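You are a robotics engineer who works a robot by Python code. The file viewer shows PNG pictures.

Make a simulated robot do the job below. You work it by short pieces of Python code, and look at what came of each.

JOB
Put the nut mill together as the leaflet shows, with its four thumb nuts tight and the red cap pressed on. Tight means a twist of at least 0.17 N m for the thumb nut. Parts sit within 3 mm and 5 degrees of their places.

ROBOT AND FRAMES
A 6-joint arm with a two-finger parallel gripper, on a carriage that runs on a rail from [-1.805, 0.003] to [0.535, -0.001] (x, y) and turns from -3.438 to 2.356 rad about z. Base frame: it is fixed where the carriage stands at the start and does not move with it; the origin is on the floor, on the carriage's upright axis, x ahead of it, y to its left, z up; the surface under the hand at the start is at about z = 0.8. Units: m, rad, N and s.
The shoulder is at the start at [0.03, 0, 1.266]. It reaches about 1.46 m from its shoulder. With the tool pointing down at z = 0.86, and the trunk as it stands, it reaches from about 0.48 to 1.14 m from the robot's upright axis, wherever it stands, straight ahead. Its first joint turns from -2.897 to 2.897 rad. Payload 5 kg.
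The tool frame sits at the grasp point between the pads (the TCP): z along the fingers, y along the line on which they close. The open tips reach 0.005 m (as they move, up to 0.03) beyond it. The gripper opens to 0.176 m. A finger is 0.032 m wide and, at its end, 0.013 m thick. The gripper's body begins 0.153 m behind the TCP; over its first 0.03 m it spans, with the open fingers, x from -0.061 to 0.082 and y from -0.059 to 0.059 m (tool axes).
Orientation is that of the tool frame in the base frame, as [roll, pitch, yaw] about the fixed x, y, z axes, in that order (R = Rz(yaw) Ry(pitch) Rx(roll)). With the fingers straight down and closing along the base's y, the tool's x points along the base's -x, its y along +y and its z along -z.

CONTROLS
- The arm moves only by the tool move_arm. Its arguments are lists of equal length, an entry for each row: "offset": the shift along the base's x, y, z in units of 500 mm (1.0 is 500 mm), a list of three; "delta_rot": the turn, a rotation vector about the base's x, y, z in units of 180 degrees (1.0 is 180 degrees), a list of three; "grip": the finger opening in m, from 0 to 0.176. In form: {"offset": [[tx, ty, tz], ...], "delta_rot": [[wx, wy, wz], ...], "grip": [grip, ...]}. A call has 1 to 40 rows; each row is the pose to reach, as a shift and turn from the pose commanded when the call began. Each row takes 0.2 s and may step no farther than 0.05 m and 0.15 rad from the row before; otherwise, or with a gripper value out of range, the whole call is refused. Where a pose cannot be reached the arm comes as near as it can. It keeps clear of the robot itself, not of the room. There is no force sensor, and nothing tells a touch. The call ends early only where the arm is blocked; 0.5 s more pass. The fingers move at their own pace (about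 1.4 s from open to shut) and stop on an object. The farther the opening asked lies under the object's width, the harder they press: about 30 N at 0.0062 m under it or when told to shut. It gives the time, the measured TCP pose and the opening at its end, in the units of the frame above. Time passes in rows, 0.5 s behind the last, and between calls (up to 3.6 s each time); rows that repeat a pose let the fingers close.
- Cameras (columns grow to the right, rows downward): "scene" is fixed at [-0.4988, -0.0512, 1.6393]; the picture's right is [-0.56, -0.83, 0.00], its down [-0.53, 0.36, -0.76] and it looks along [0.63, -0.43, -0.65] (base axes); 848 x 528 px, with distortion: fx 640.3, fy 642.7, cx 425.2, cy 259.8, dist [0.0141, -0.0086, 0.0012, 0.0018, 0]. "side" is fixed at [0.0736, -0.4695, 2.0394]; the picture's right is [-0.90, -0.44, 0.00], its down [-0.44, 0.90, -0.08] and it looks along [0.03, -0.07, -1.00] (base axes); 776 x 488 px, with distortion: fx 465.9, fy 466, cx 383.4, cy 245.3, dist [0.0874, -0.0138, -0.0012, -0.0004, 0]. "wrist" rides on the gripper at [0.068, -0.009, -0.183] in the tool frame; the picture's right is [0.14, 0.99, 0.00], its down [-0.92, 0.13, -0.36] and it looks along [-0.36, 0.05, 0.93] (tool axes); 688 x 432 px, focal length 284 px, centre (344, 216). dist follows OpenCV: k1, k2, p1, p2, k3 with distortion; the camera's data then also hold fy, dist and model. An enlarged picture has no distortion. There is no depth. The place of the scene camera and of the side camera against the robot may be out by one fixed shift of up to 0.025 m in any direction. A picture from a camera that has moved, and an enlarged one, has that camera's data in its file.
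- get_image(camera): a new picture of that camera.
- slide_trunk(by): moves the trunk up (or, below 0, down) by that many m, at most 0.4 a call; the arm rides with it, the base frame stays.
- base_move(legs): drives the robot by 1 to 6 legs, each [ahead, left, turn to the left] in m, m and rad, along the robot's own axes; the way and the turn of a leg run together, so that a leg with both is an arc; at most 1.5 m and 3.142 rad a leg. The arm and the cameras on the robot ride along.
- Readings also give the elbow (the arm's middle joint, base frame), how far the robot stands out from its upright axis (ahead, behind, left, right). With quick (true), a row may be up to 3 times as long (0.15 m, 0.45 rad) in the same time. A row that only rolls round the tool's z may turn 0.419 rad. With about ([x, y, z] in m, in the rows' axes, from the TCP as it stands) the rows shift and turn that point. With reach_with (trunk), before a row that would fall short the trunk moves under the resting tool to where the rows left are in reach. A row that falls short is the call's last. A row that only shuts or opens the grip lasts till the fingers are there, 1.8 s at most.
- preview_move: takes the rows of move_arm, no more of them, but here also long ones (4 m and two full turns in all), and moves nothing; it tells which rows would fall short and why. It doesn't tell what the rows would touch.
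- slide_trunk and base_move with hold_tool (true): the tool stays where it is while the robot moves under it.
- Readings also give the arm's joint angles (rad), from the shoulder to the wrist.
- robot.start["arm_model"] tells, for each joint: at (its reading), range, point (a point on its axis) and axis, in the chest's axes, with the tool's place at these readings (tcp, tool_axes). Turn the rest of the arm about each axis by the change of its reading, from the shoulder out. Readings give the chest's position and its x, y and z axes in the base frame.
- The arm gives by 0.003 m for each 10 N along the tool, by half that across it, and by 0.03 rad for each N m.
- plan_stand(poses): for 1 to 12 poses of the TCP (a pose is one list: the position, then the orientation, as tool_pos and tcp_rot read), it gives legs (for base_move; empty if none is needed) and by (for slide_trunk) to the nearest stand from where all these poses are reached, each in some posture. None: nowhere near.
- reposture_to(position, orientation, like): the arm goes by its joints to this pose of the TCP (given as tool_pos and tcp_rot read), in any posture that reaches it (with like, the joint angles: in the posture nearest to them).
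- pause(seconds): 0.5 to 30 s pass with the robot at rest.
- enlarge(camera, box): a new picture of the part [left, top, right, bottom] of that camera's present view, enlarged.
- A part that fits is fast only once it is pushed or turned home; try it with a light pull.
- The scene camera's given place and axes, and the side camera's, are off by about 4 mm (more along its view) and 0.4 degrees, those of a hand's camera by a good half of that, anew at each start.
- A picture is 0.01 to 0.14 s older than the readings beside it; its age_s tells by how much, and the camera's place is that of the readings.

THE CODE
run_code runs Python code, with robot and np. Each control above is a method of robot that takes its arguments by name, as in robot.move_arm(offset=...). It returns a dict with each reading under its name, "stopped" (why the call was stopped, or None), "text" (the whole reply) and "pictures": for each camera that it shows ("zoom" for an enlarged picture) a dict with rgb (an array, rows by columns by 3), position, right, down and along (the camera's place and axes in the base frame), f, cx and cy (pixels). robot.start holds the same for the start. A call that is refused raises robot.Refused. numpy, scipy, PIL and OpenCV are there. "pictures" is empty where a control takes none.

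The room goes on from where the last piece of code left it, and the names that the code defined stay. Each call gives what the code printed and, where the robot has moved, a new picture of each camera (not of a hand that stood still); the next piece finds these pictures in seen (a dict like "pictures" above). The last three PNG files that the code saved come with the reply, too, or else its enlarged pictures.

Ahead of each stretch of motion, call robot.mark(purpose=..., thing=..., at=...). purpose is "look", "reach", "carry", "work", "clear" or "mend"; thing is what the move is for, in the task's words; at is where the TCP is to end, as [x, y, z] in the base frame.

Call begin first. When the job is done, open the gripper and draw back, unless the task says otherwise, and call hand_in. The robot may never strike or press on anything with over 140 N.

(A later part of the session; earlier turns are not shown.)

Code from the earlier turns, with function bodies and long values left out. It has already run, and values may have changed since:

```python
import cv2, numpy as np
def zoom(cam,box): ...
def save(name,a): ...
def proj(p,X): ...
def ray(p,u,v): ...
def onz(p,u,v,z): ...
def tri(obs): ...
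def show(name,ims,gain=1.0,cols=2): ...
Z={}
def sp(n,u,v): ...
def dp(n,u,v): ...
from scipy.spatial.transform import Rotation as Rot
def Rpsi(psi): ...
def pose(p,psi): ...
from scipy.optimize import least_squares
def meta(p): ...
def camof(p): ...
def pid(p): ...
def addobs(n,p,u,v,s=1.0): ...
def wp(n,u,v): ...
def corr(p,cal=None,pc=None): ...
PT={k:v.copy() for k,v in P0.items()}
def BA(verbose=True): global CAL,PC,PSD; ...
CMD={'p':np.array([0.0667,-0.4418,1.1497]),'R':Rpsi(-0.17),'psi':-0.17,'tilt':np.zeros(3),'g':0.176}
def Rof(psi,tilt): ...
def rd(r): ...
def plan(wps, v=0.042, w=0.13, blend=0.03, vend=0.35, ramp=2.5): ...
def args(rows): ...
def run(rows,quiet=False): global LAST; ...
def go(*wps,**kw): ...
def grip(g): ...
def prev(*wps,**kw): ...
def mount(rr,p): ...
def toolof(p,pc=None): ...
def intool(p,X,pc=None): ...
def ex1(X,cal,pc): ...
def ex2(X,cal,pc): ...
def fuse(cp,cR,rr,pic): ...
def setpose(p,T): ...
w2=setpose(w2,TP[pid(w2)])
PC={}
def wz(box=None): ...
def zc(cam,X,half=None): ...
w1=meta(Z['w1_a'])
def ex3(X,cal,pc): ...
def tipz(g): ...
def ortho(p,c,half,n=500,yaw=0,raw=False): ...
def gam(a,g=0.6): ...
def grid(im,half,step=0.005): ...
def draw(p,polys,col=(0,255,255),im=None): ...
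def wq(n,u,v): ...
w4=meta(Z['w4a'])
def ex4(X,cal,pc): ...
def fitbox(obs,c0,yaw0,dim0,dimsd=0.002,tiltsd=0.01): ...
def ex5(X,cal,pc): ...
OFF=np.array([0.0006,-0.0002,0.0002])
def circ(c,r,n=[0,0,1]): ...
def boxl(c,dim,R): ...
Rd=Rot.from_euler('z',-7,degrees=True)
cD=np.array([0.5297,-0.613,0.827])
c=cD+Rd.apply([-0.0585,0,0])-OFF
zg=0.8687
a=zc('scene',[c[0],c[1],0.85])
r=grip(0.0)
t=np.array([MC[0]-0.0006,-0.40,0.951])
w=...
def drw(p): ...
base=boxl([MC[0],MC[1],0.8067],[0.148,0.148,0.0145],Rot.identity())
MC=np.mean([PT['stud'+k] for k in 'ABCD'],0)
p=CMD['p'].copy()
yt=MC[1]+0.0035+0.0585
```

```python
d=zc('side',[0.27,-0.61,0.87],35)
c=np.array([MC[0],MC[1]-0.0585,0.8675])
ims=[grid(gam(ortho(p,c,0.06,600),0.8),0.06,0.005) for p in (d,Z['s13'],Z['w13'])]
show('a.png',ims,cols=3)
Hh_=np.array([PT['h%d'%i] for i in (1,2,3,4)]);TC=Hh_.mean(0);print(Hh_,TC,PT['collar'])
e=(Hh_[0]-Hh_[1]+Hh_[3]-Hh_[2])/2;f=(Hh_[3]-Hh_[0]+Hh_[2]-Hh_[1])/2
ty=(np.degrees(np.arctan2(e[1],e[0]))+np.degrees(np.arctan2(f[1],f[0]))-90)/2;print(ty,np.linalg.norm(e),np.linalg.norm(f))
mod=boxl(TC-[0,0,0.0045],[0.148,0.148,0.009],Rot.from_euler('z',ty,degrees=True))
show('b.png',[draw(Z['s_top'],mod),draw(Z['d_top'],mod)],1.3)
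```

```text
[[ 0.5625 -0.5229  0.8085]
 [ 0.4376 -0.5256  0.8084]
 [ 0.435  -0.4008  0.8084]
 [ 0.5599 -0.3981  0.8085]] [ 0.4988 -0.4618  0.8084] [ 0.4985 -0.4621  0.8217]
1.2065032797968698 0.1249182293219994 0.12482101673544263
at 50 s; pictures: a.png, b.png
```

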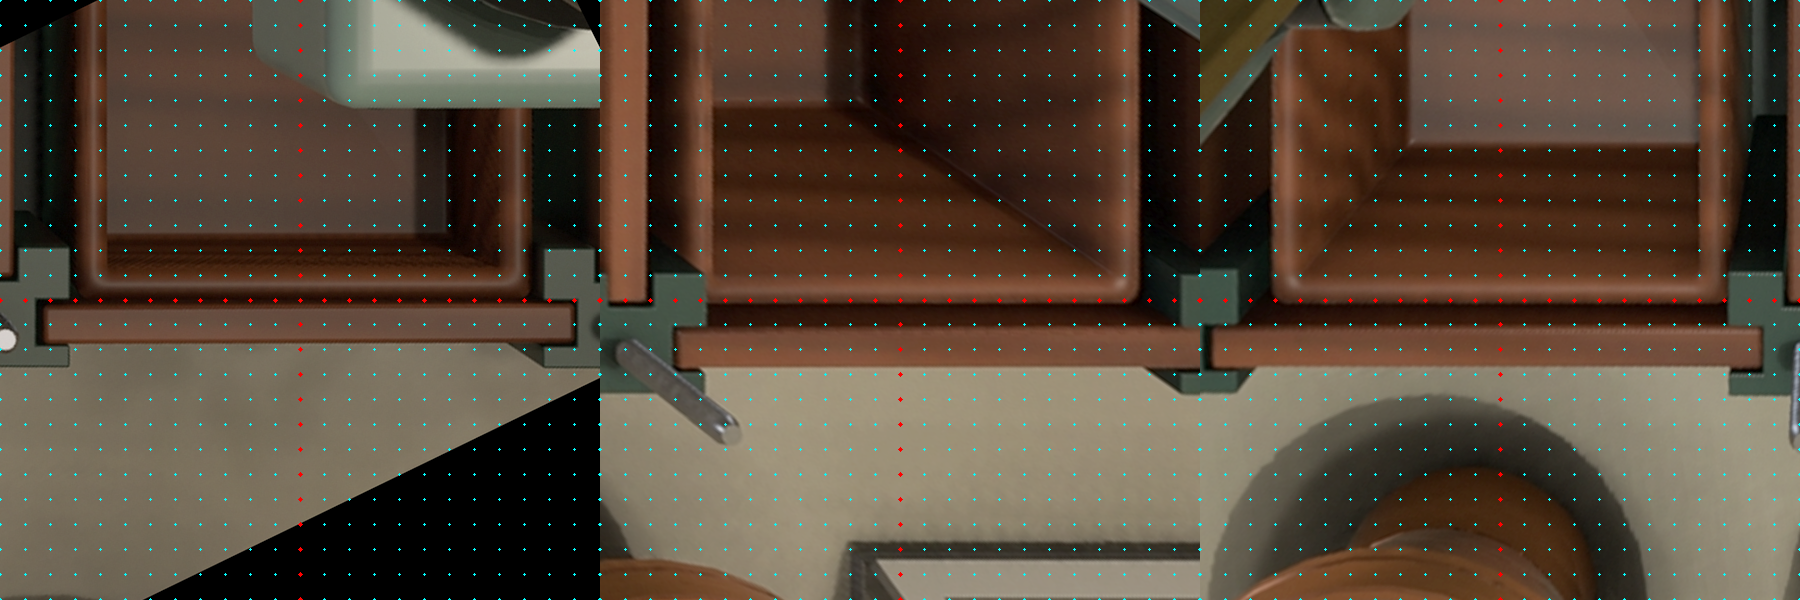

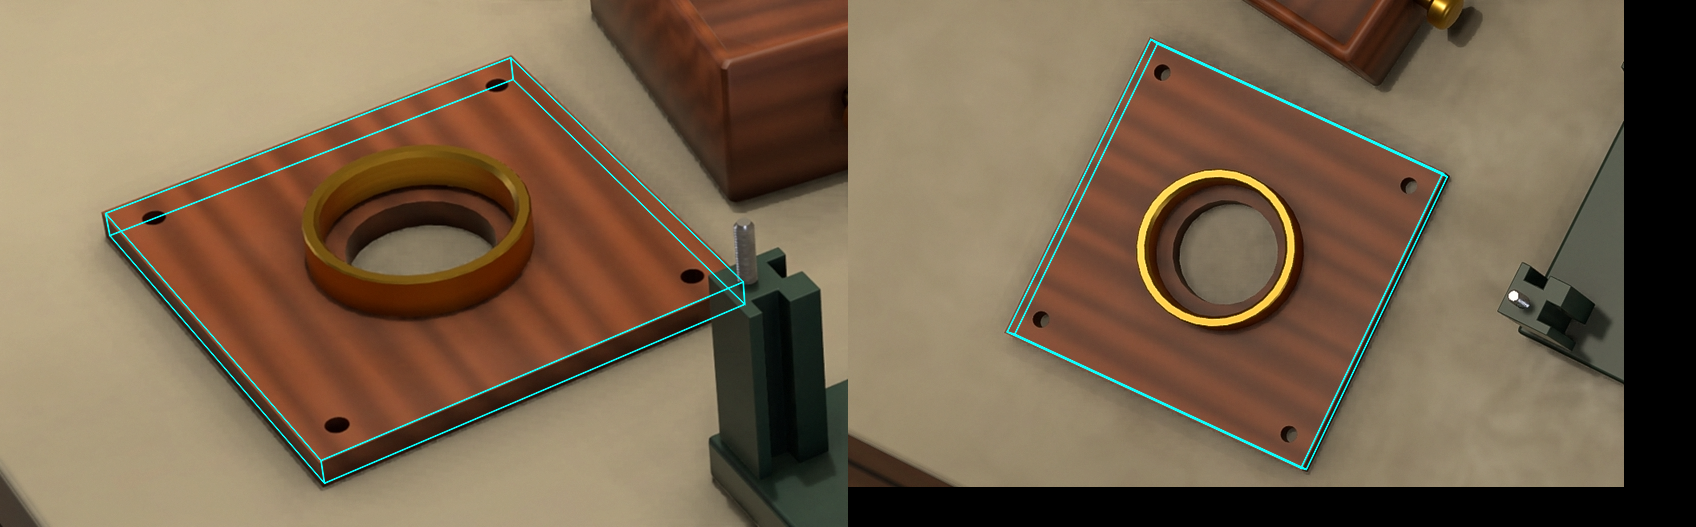

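```python
print(intool(w2,PT['f2_tm']),intool(w2,PT['f2_tp']),intool(w2,PT['f2_dm']),intool(w1,PT['f1_dm']),intool(w4,PT['f4_dm']))
OFF=np.array([0.0008,0.0,0.0003])
p=CMD['p'].copy()
robot.mark(purpose='clear',thing='drawer',at=[p[0],p[1],0.94])
grip(0.017)
c=TC-OFF;zg=0.7995+0.0013+tipz(0.149)-OFF[2];print(zg)
w=[dict(p=[p[0],p[1],0.94],v=0.03),dict(p=[p[0]+0.08,p[1]+0.015,0.95],g=0.09),dict(p=[c[0],c[1],0.90],psi=-180+ty,g=0.166),dict(p=[c[0],c[1],0.84],v=0.03),dict(p=[c[0],c[1],zg],v=0.012)]
prev(*w)
robot.mark(purpose='reach',thing='top plate',at=[c[0],c[1],zg])
go(*w)
Z['s14']=zc('scene',TC+[0,0,0.01],75);Z['w14']=wz()
show('a.png',[Z['s14'],zc('scene',TC+[0,0.08,0.0],30)],1.4)
```

```text
[ 0.0156 -0.0131  0.029 ] [0.0157 0.0127 0.0285] [ 0.0172 -0.03   -0.0158] [ 0.0171 -0.1058 -0.0406] [ 0.0172 -0.0216 -0.0172]
t 50.9 n 1 pos [ 0.2884 -0.4988  0.8844] psi -180.1 err mm [0.6 0.1 0.6] mrad [-4.6 -2.   2.7] open 0.0169 q6 0.979 stop None
0.8158827219512549
14 every row is in reach
t 54.0 n 14 pos [ 0.4988 -0.4608  0.8149] psi -178.8 err mm [ 0.8  1.  -1. ] mrad [ 5.7 -2.9 -0. ] open 0.1657 q6 1.44 stop None
at 54 s; pictures: scene, wrist, side, a.png
```

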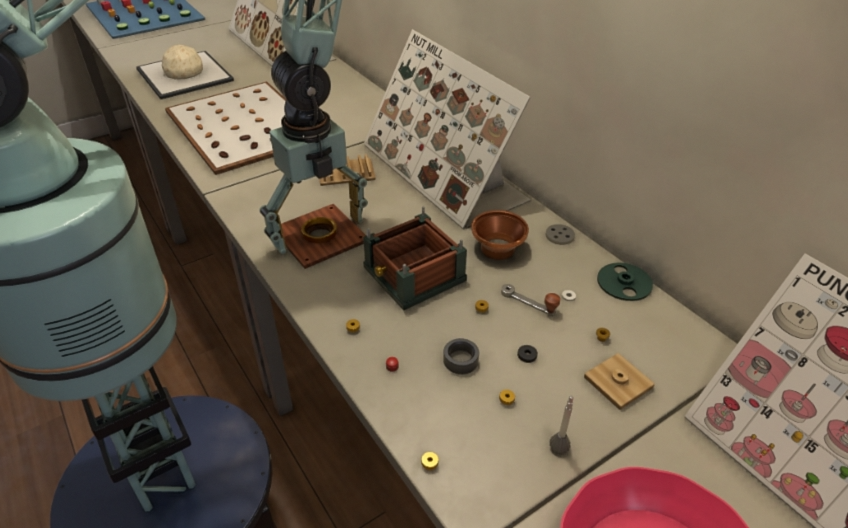

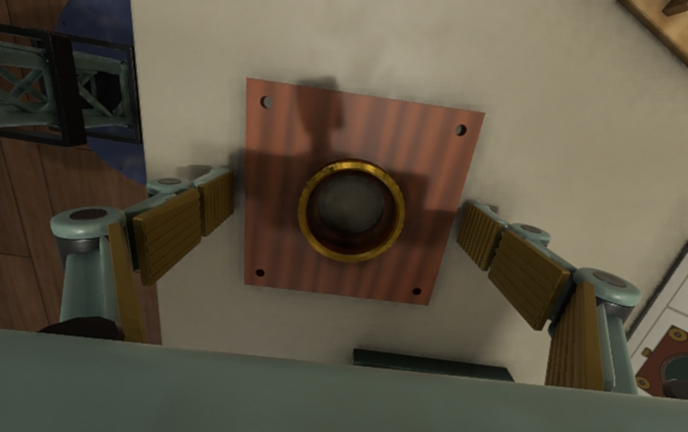

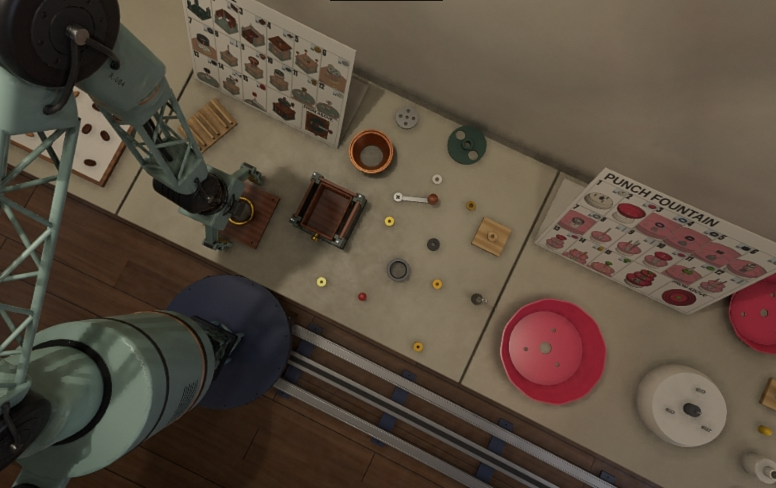

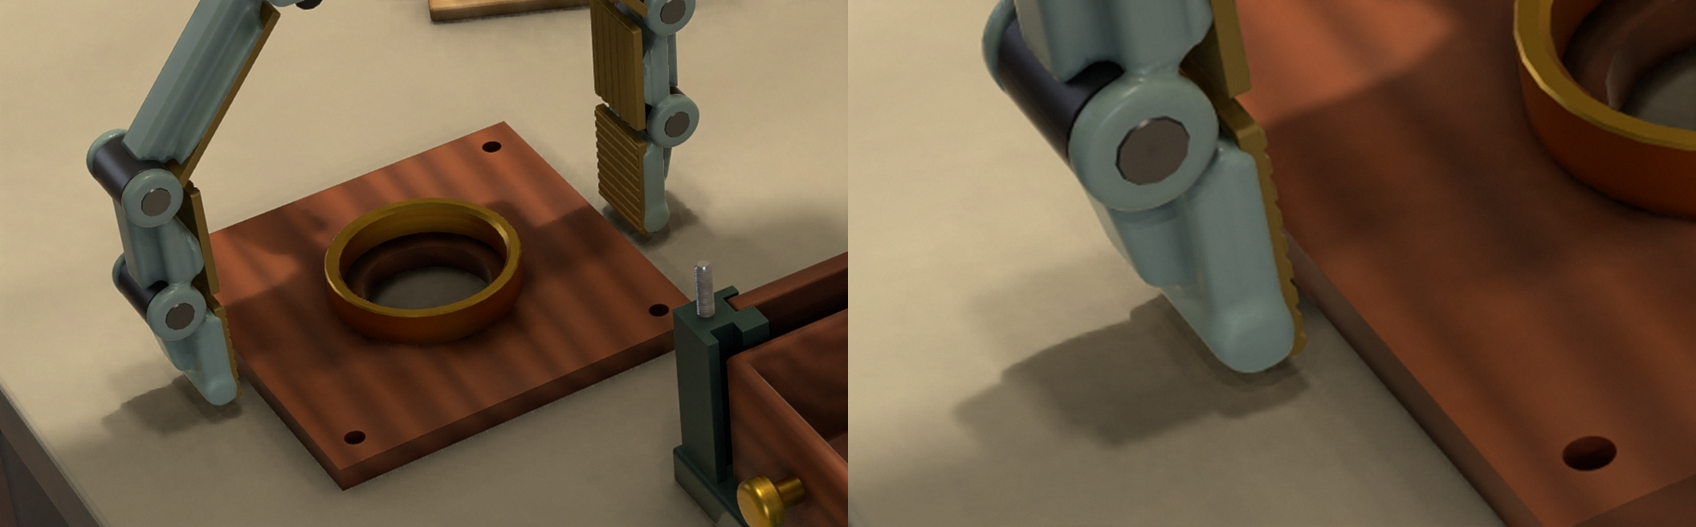

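```python
from scipy.ndimage import map_coordinates,gaussian_filter1d
def fitcirc(p,c,r,w=0.0012,angs=None,n=90,fixr=False,tol=0.00015,it=2,sign=0):
    q=corr(p);c=np.array(c,float);im=gam(p['rgb'].astype(float),0.6)
    A=np.radians(np.linspace(0,360,n,endpoint=False) if angs is None else np.concatenate([np.arange(a,b,3.0) for a,b in angs]))
    for k in range(it):
        s=np.arange(-w,w,0.00004);U=np.stack([np.cos(A),np.sin(A),0*A],1)
        X=c+(r+s)[None,:,None]*U[:,None,:];m=proj(q,X.reshape(-1,3))
        V=np.stack([map_coordinates(im[...,j],[m[:,1],m[:,0]],order=1,mode='nearest') for j in range(3)],-1).reshape(len(A),len(s),3)
        G=gaussian_filter1d(V,3,axis=1,order=1,mode='nearest');G=np.linalg.norm(G,axis=2) if sign==0 else sign*G.sum(2)
        j=G.argmax(1);E=X[np.arange(len(A)),j,:2];st=G.max(1)
        ok=(j>1)&(j<len(s)-2)&(st>0.15*np.median(st));E=E[ok]
        rng=np.random.default_rng(0);best=(-1,None)
        for _ in range(300):
            ii=rng.choice(len(E),3,replace=False);M=np.c_[2*E[ii]-2*c[:2],np.ones(3)]
            try: sol=np.linalg.solve(M,((E[ii]-c[:2])**2).sum(1))
            except Exception: continue
            cc=c[:2]+sol[:2];rr=np.sqrt(max(sol[2]+sol[:2]@sol[:2],0))
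            if fixr and abs(rr-r)>0.0004: continue
            sc=(np.abs(np.linalg.norm(E-cc,axis=1)-rr)<tol).sum()
            if sc>best[0]: best=(sc,cc,rr)
        inl=np.abs(np.linalg.norm(E-best[1],axis=1)-best[2])<tol*1.5
        f=least_squares(lambda x:np.linalg.norm(E[inl]-x[:2],axis=1)-(r if fixr else x[2]),np.r_[best[1],best[2]],x_scale=1e-3)
        c[:2]=f.x[:2]
        if not fixr: r=f.x[2]
        w=max(w*0.6,0.0005)
    return c,r,inl.sum()/len(A)
def autoobs(n,r,cam='wrist',p=None,add=True,**kw):
    p=zc(cam,PT[n]) if p is None else p
    c,rr,fr=fitcirc(p,PT[n],r,**kw);u,v=proj(corr(p),c)[0]
    print(n,cam,'d mm',np.round((c-PT[n])*1000,2),'r',round(rr*1000,2),'inl',round(fr,2))
    if add and fr>0.55: addobs(n,p,u,v,1.2)
    return draw(p,[circ(c,rr)])
ims=[autoobs('h%d'%i,0.004,w=0.002) for i in (1,2,3,4)]
show('b.png',ims,1.3)
r=grip(0.13)
assert 0.143<r['opening']<0.152
p=CMD['p'].copy();t=MC-OFF
robot.mark(purpose='carry',thing='top plate',at=[t[0],t[1],0.893])
go(dict(p=[p[0],p[1],0.84],v=0.015),dict(p=[p[0],p[1]-0.01,0.925],v=0.035),dict(p=[p[0]-0.05,p[1]-0.03,0.95]),dict(p=[t[0]+0.01,t[1]+0.005,0.945],psi=-180.1),dict(p=[t[0],t[1],0.921],v=0.012))
HP={k:np.r_[PT['stud'+k][:2],CMD['p'][2]-0.0075] for k in 'ABCD'}
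for k in 'ABCD': Z['w15'+k]=zc('wrist',HP[k],40)
Z['s15']=zc('scene',MC,80)
show('a.png',[gam(Z['w15'+k]['rgb'],0.65) for k in 'ABCD']+[gam(Z['s15']['rgb'],0.7)])
```

```text
h1 wrist d mm [ 0.36 -0.14  0.  ] r 3.8 inl 1.0
h2 wrist d mm [ 0.07 -0.43  0.  ] r 3.75 inl 1.0
h3 wrist d mm [-0.06 -0.13  0.  ] r 3.74 inl 1.0
h4 wrist d mm [0.05 0.14 0.  ] r 3.77 inl 0.89
t 54.8 n 1 pos [ 0.4989 -0.4608  0.8154] psi -178.8 err mm [ 0.9  1.  -0.5] mrad [ 4.7 -2.9 -0.1] open 0.1498 q6 1.442 stop None
t 58.1 n 14 pos [ 0.2887 -0.5616  0.9212] psi -180.1 err mm [ 1.2 -0.7  0.2] mrad [-0.6 -4.   5.7] open 0.1304 q6 1.122 stop None
at 58 s; pictures: scene, wrist, side, b.png, a.png
```

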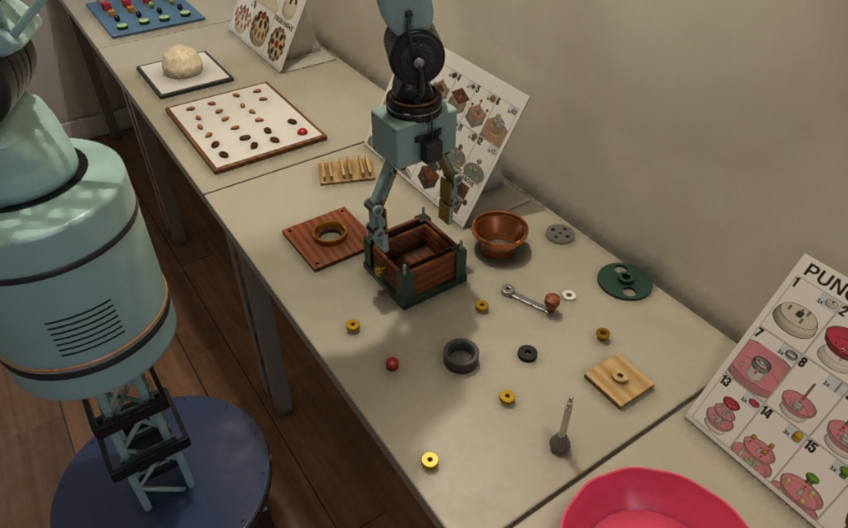

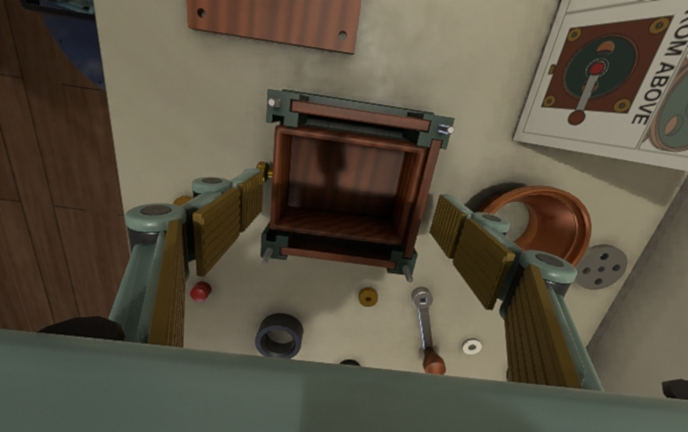

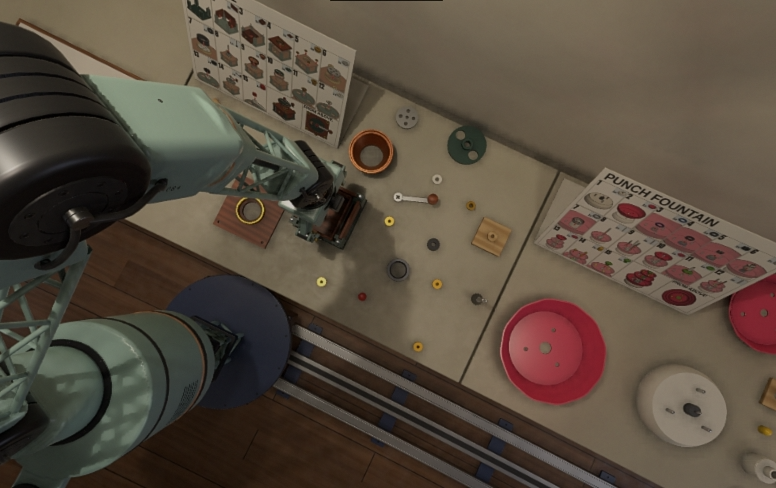

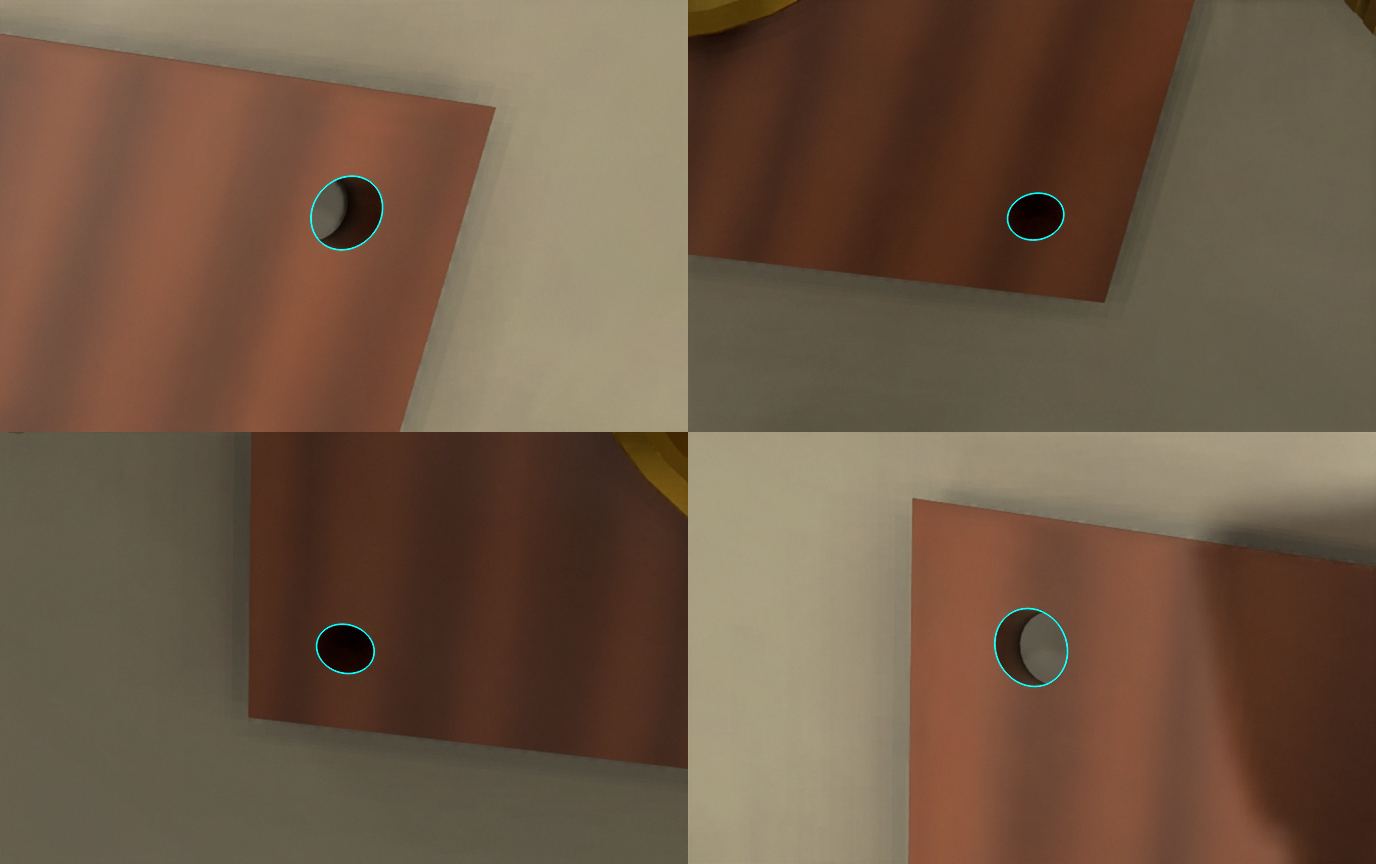

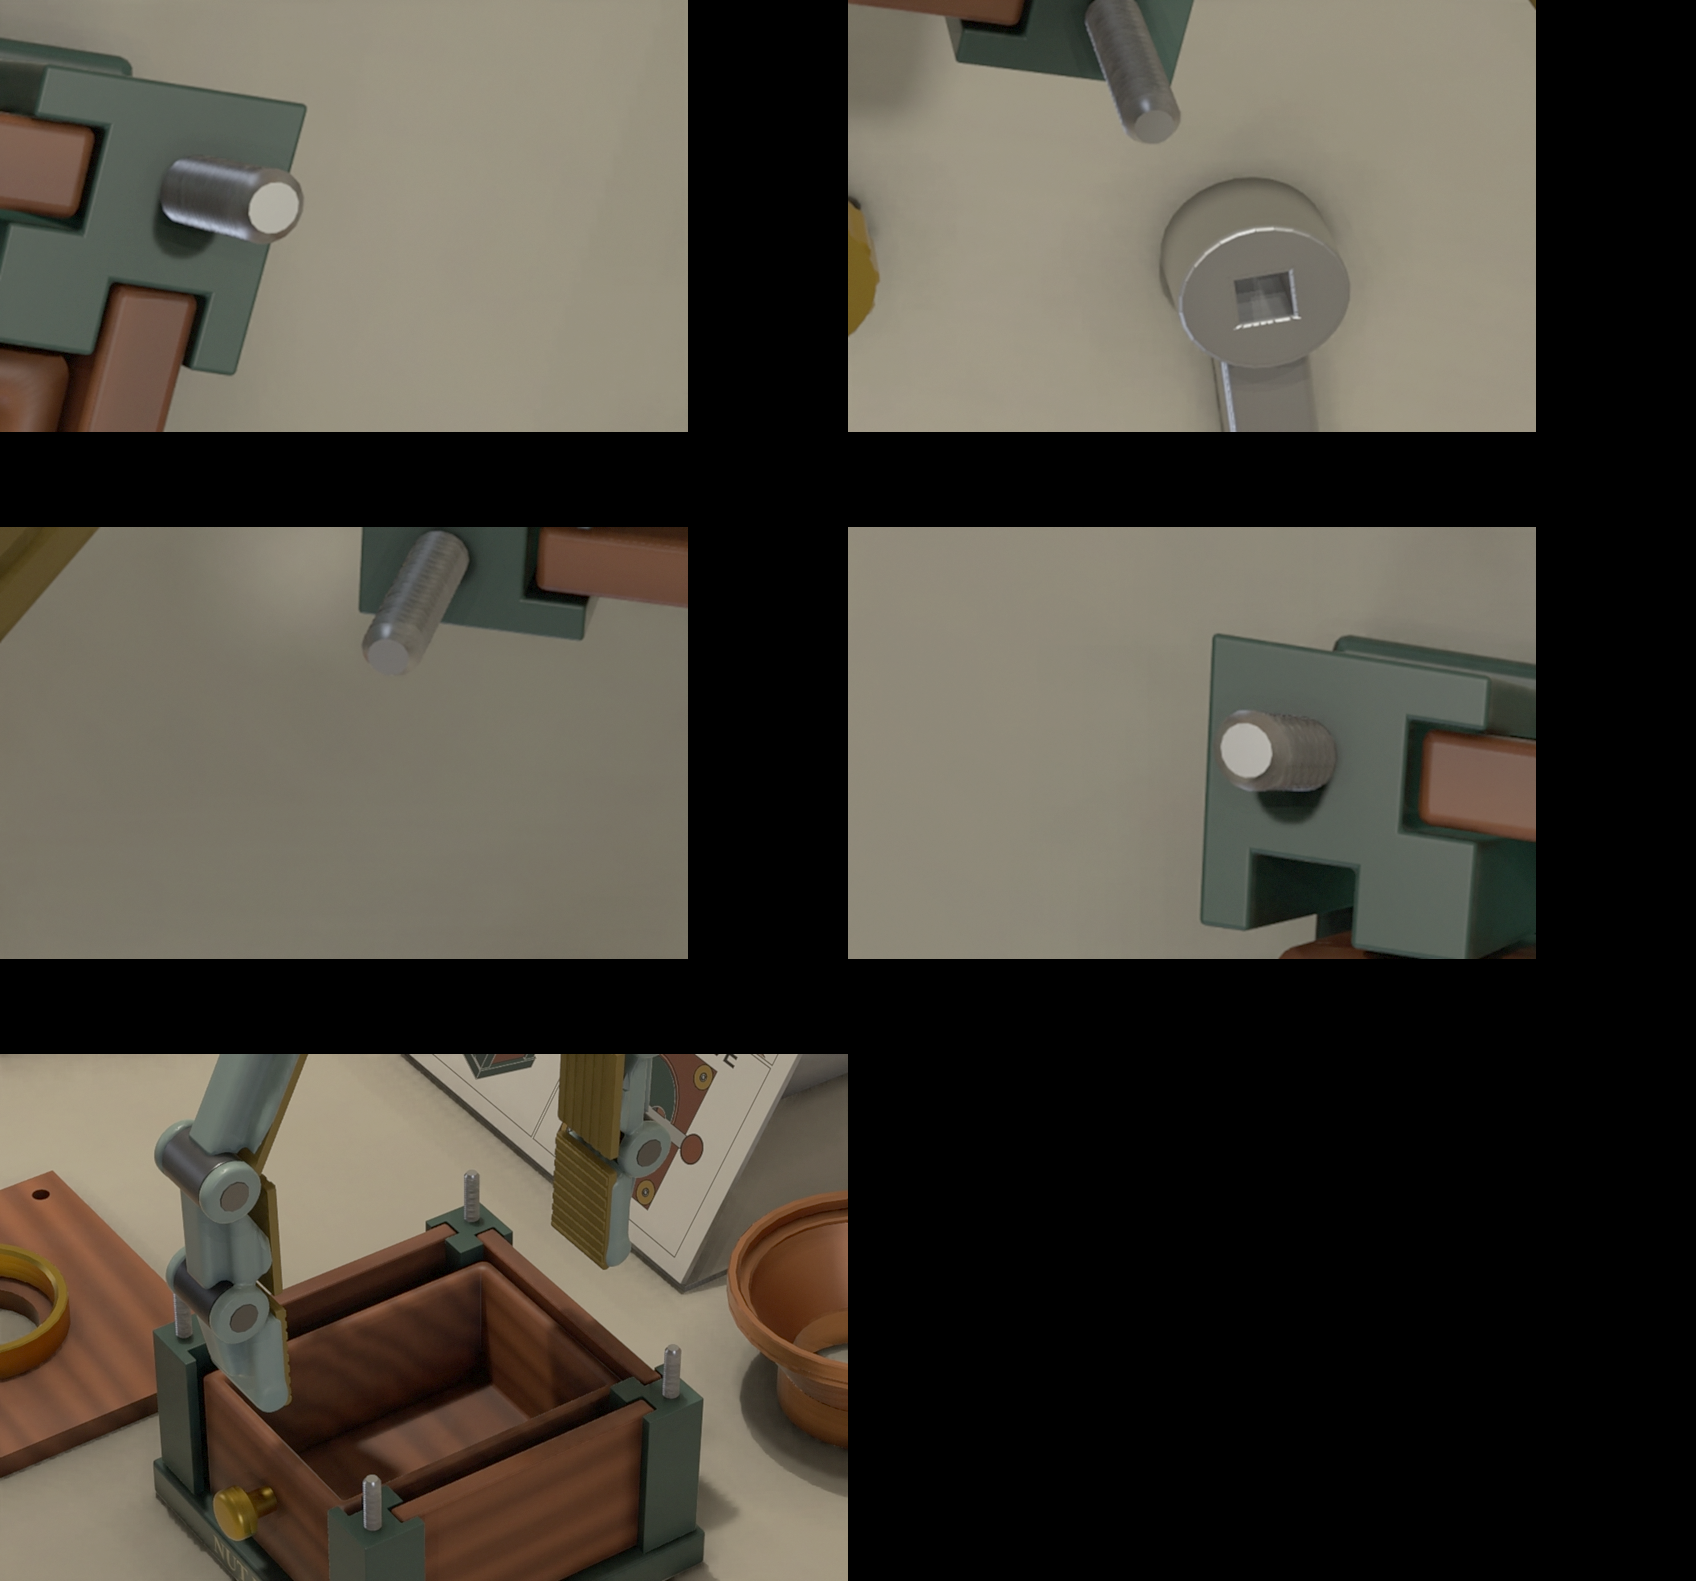

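```python
for n,o in [('studA',wp('w15A',273,208)),('studB',wp('w15B',1154,126)),('studC',wp('w15C',389,657)),('studD',wp('w15D',1246,750)),('hub',wp('w15B',1266,299))]: addobs(n,*o,2)
BA(False)
w15=meta(Z['w15A'])
def finger(T,g,dz=0):
    t,R=T;out=[];z=tipz(g)+dz
    for s in(-1,1):
        P=np.array([[-0.016,s*g/2,z],[0.016,s*g/2,z],[0.016,s*g/2,z-0.036],[-0.016,s*g/2,z-0.036],[-0.016,s*g/2,z]])
        out.append(t+P@R.T)
        for xx in(-0.0175,0.0175): out.append(circ(t+R@np.array([xx,s*(g/2+0.018),z-0.045]),0.0055,R[:,0]))
    return out
T=toolof(w15);F=finger(T,0.1304)
a=zc('scene',T[0]+[0,-0.07,-0.005],30);b=zc('scene',T[0]+[0,0.07,-0.005],30);c=zc('wrist',T[0]+[0,-0.065,-0.01]);d=zc('wrist',T[0]+[0,0.065,-0.01])
F14=finger(toolof(Z['w14']),0.1657)
show('a.png',[draw(p,F) for p in(a,b,c,d)]+[draw(Z['s14'],F14)],1.4)
Z['s16']=zc('scene',[0.478,-0.478,0.81]);Z['d16']=zc('side',[0.478,-0.478,0.81]);Z['w16']=wz([175,0,375,70])
show('b.png',[Z['s16'],Z['d16'],Z['w16']],1.4)
```

```text
at 58 s; pictures: a.png, b.png
```

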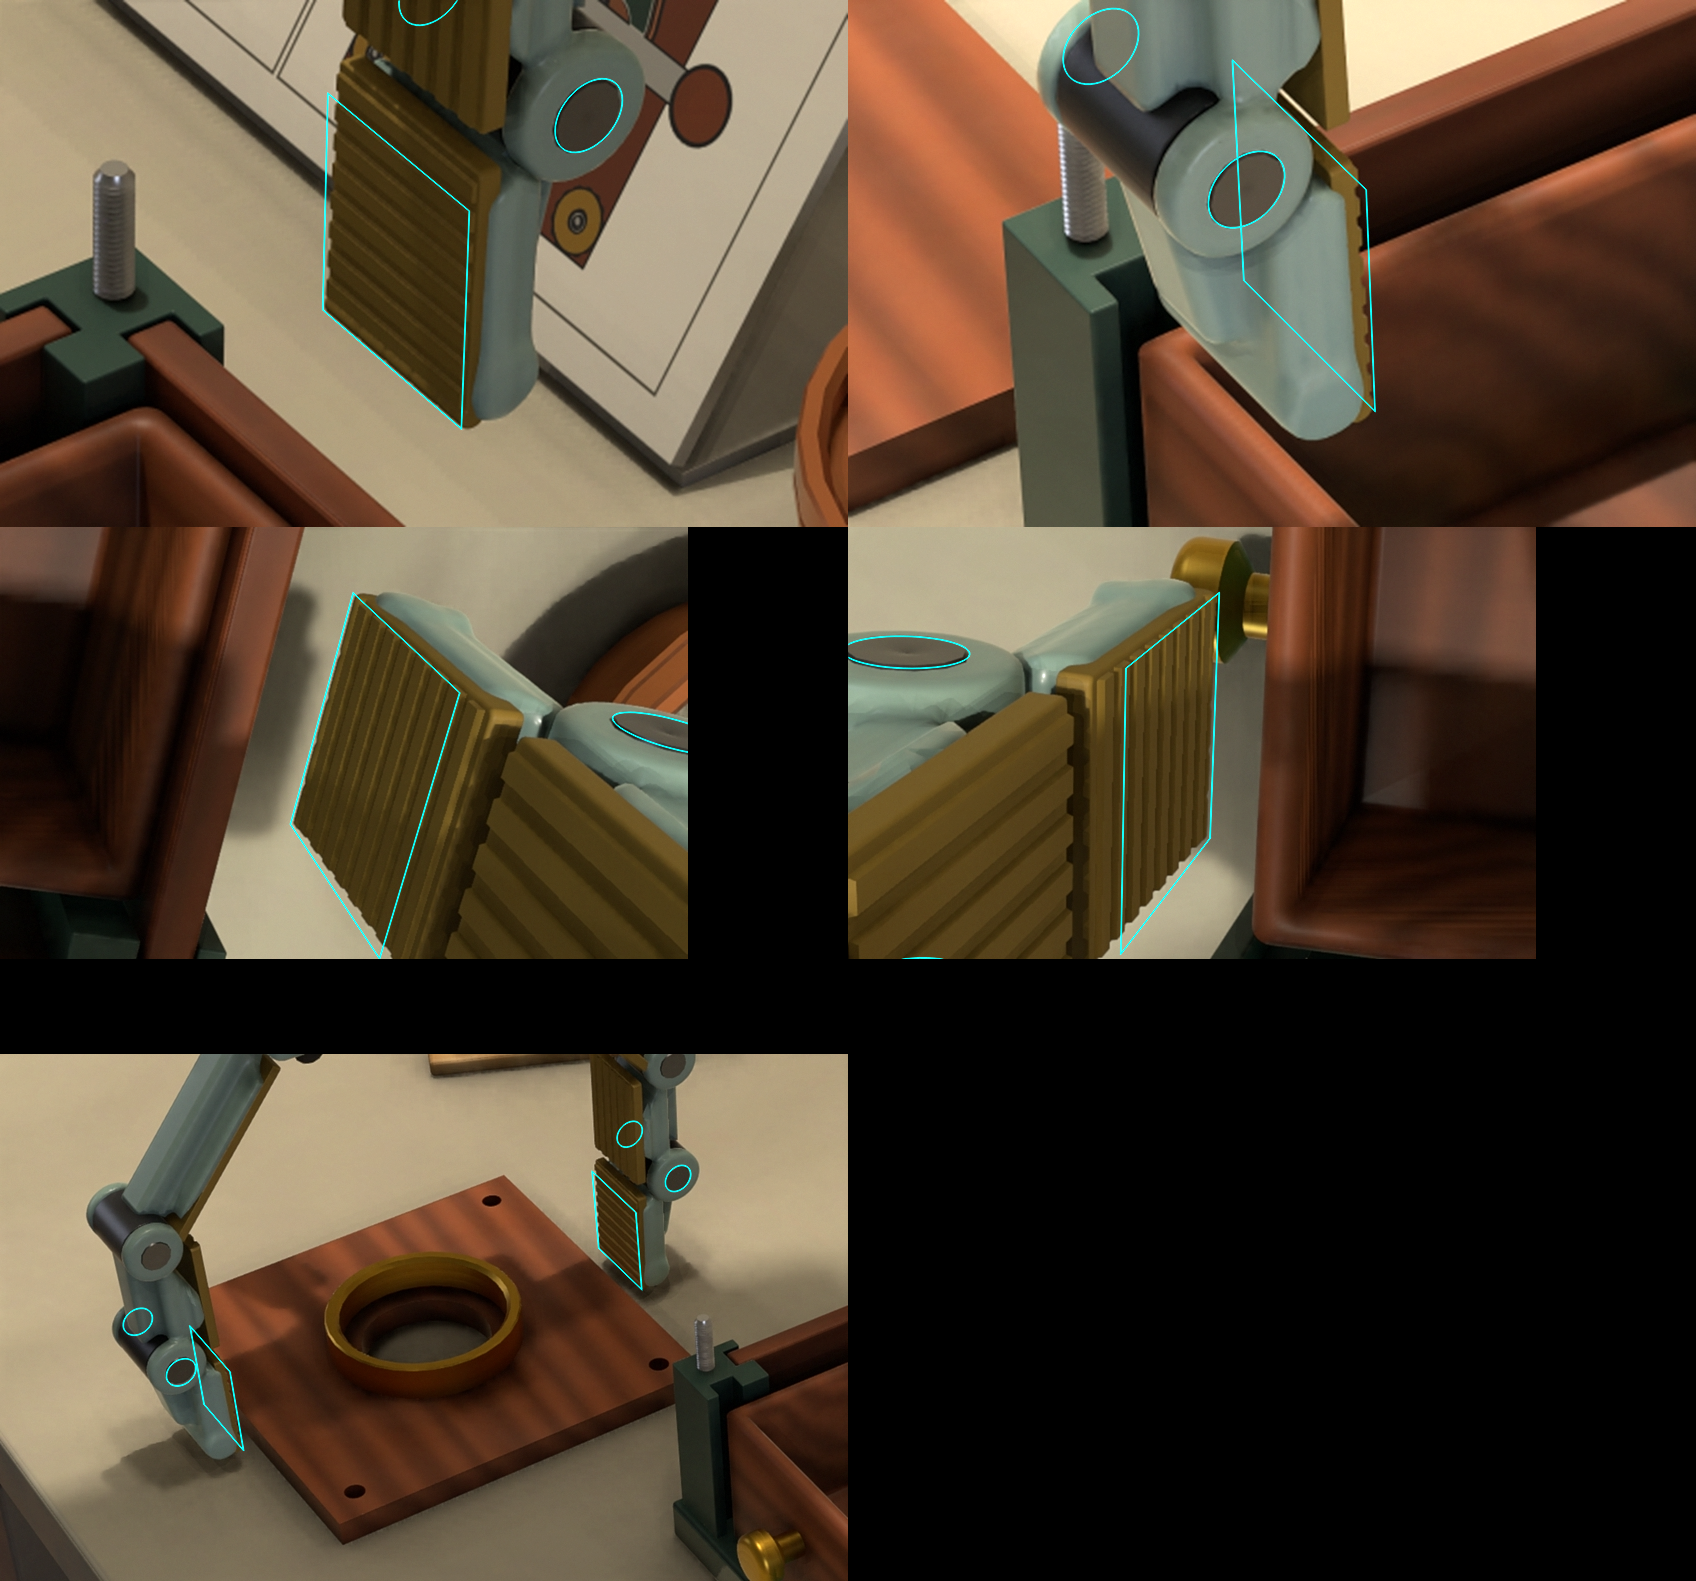

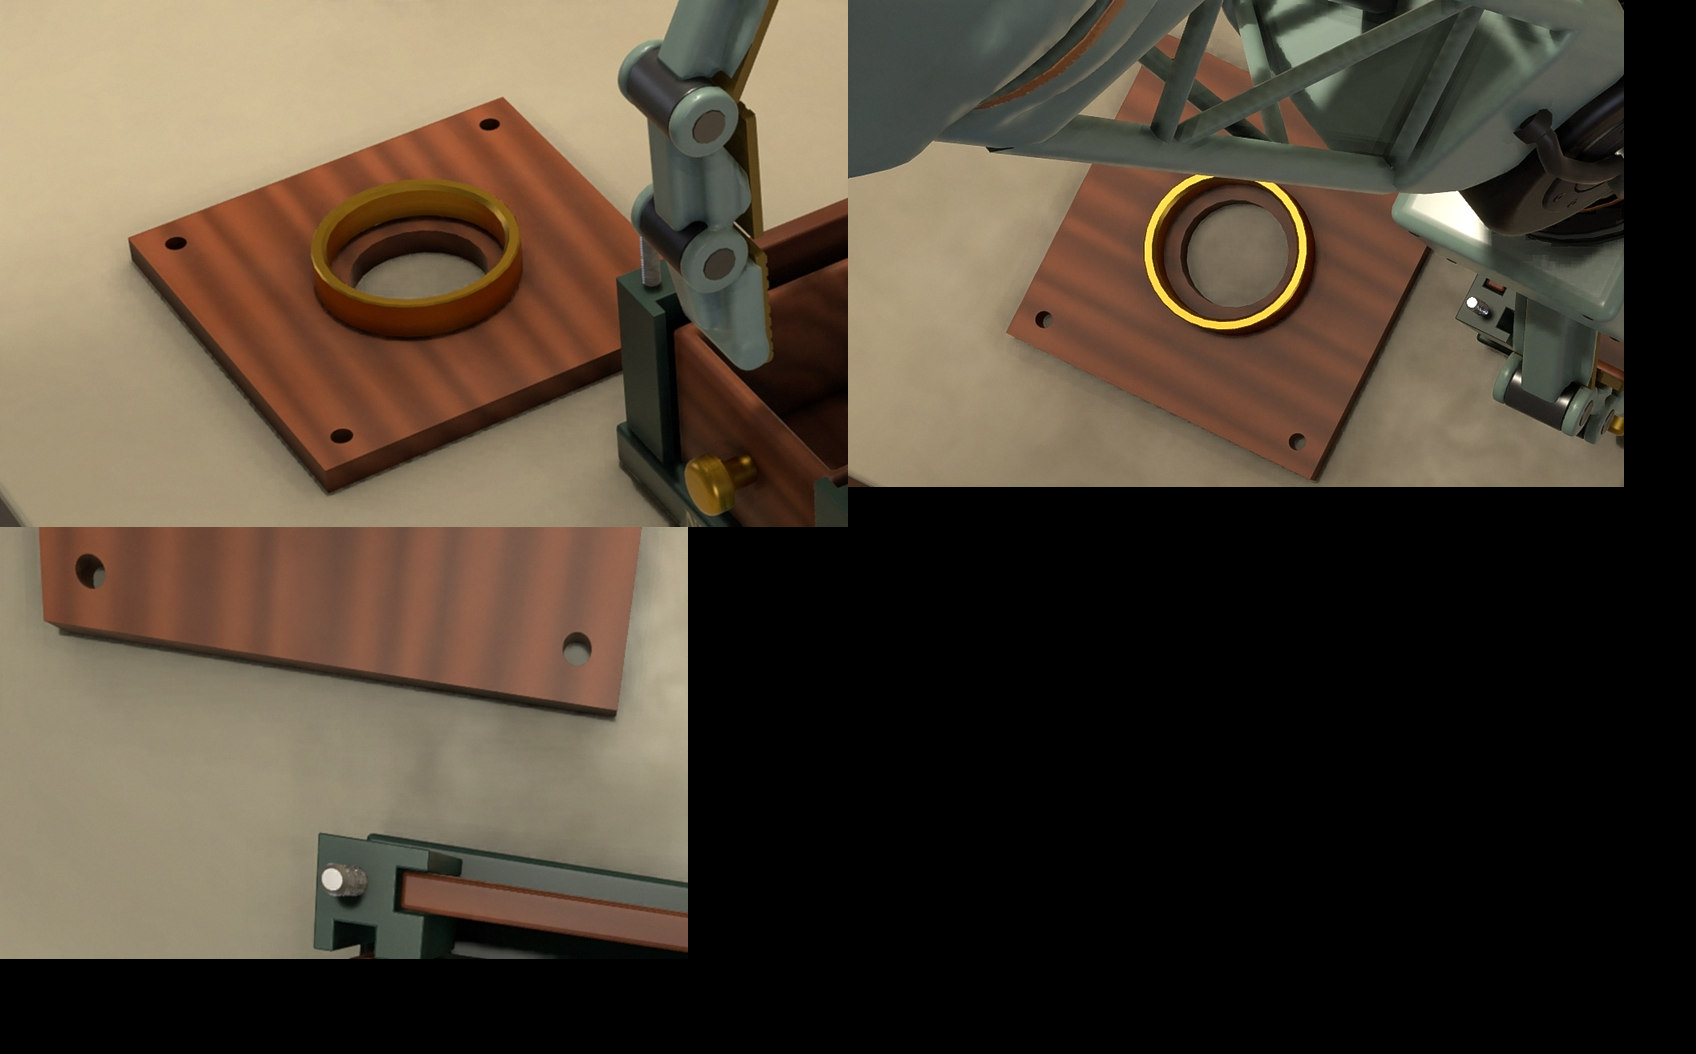

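```python
zt=0.8084
g1=[onz(corr(Z['s16']),*uv,zt) for uv in [(489,124),(342,436),(176,243)]]+[onz(corr(Z['w16']),*uv,zt) for uv in [(90,571-527),(577,649-527)]]+[onz(corr(Z['d16']),*uv,zt) for uv in [(1044-848,320),(1297-848,441)]]
ps=[Z['s16']]*3+[Z['w16']]*2+[Z['d16']]*2
g2=[fitcirc(p,g,0.00375,0.001) for p,g in zip(ps,g1)]
for g in g2: print(g)
sg=np.array([(1,-1),(-1,1),(1,1),(-1,1),(-1,-1),(1,1),(-1,1)])*0.0625
def fitsq(pts,sg):
    f=least_squares(lambda x:(x[:2]+sg@np.array([[np.cos(x[2]),np.sin(x[2])],[-np.sin(x[2]),np.cos(x[2])]])-pts).ravel(),[pts[:,0].mean(),pts[:,1].mean(),0]);print('res',np.round(f.fun*1000,2));return f.x[:2],np.degrees(f.x[2])
TC2,ty=fitsq(np.array([g[0][:2] for g in g2]),sg);print(TC2,ty)
for k in('s16','d16'):
    print(fitcirc(Z[k],np.r_[TC2,0.8217],0.0345,0.002),fitcirc(Z[k],np.r_[TC2,0.8217],0.0305,0.0015))
def args(rows):
    return dict(offset=[((x[:3]-CMD['p'])/0.5).tolist() for x in rows],delta_rot=[((Rof(x[3],x[5:8])*CMD['R'].inv()).as_rotvec()/np.pi).tolist() for x in rows],grip=[round(float(np.clip(x[4],0,0.176)),4) for x in rows])
```

```text
(array([ 0.5392, -0.5372,  0.8084]), np.float64(0.0035291711142126864), np.float64(1.0))
(array([ 0.4137, -0.413 ,  0.8084]), np.float64(0.003618795158047808), np.float64(1.0))
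(array([ 0.5388, -0.4123,  0.8084]), np.float64(0.003576502011196632), np.float64(0.9444444444444444))
(array([ 0.4136, -0.413 ,  0.8084]), np.float64(0.0037224561741269367), np.float64(1.0))
(array([ 0.4142, -0.538 ,  0.8084]), np.float64(0.003729600498043981), np.float64(1.0))
(array([ 0.5382, -0.4121,  0.8084]), np.float64(0.003733281456409854), np.float64(0.8111111111111111))
(array([ 0.4133, -0.4129,  0.8084]), np.float64(0.0037698406183151083), np.float64(0.9444444444444444))
res [ 0.   -0.01 -0.18  0.05 -0.27  0.08 -0.14  0.06  0.02  0.01  0.32 -0.1   0.23 -0.1 ]
[ 0.4763 -0.4751] 0.32047095946564425
(array([ 0.4765, -0.4752,  0.8217]), np.float64(0.03600861061436767), np.float64(0.7111111111111111)) (array([ 0.4756, -0.4747,  0.8217]), np.float64(0.03055133722656761), np.float64(0.7))
(array([ 0.4763, -0.475 ,  0.8217]), np.float64(0.03537230857626647), np.float64(0.8)) (array([ 0.4764, -0.475 ,  0.8217]), np.float64(0.032089899130033905), np.float64(0.9222222222222223))
at 58 s; pictures: none, as the robot has not moved
```

```python
p=CMD['p'].copy();c=np.r_[TC2,0]-OFF;zg=0.839
robot.mark(purpose='mend',thing='top plate',at=[c[0],c[1],zg])
go(dict(p=[p[0]+0.005,p[1],0.955],v=0.03),dict(p=[p[0]+0.09,p[1]+0.04,0.955],g=0.1),dict(p=[c[0],c[1],0.91],psi=-180+ty,g=0.088),dict(p=[c[0],c[1],0.86],v=0.03),dict(p=[c[0],c[1],zg],v=0.012))
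a=zc('scene',np.r_[TC2,0.82],50)
r=grip(0.0)
b=zc('scene',np.r_[TC2,0.82],50)
robot.mark(purpose='carry',thing='top plate',at=[MC[0],MC[1],0.916])
go(dict(p=[c[0],c[1],zg+0.015],v=0.008))
T=toolof(wz())
mod=boxl(np.r_[TC2,0.804+0.015],[0.149,0.149,0.009],Rot.from_euler('z',ty,degrees=True))
show('a.png',[a,b,draw(zc('scene',np.r_[TC2,0.82],60),mod+finger(T,LAST['opening'])),draw(wz([220,60,500,320]),mod)],1.4)
```

```text
t 60.7 n 12 pos [ 0.4784 -0.4739  0.8388] psi -179.7 err mm [ 2.9  1.2 -0.2] mrad [ 4.6  0.  -1.6] open 0.0874 q6 1.414 stop None
t 61.9 n 1 pos [ 0.4764 -0.475   0.8396] psi -179.7 err mm [0.9 0.1 0.6] mrad [ 3.6  0.  -1.6] open 0.0717 q6 1.412 stop None
t 63.2 n 4 pos [ 0.4774 -0.4753  0.8553] psi -179.7 err mm [ 1.9 -0.2  1.3] mrad [ 3.6  0.  -1.6] open 0.0717 q6 1.415 stop None
at 63 s; pictures: scene, wrist, side, a.png
```

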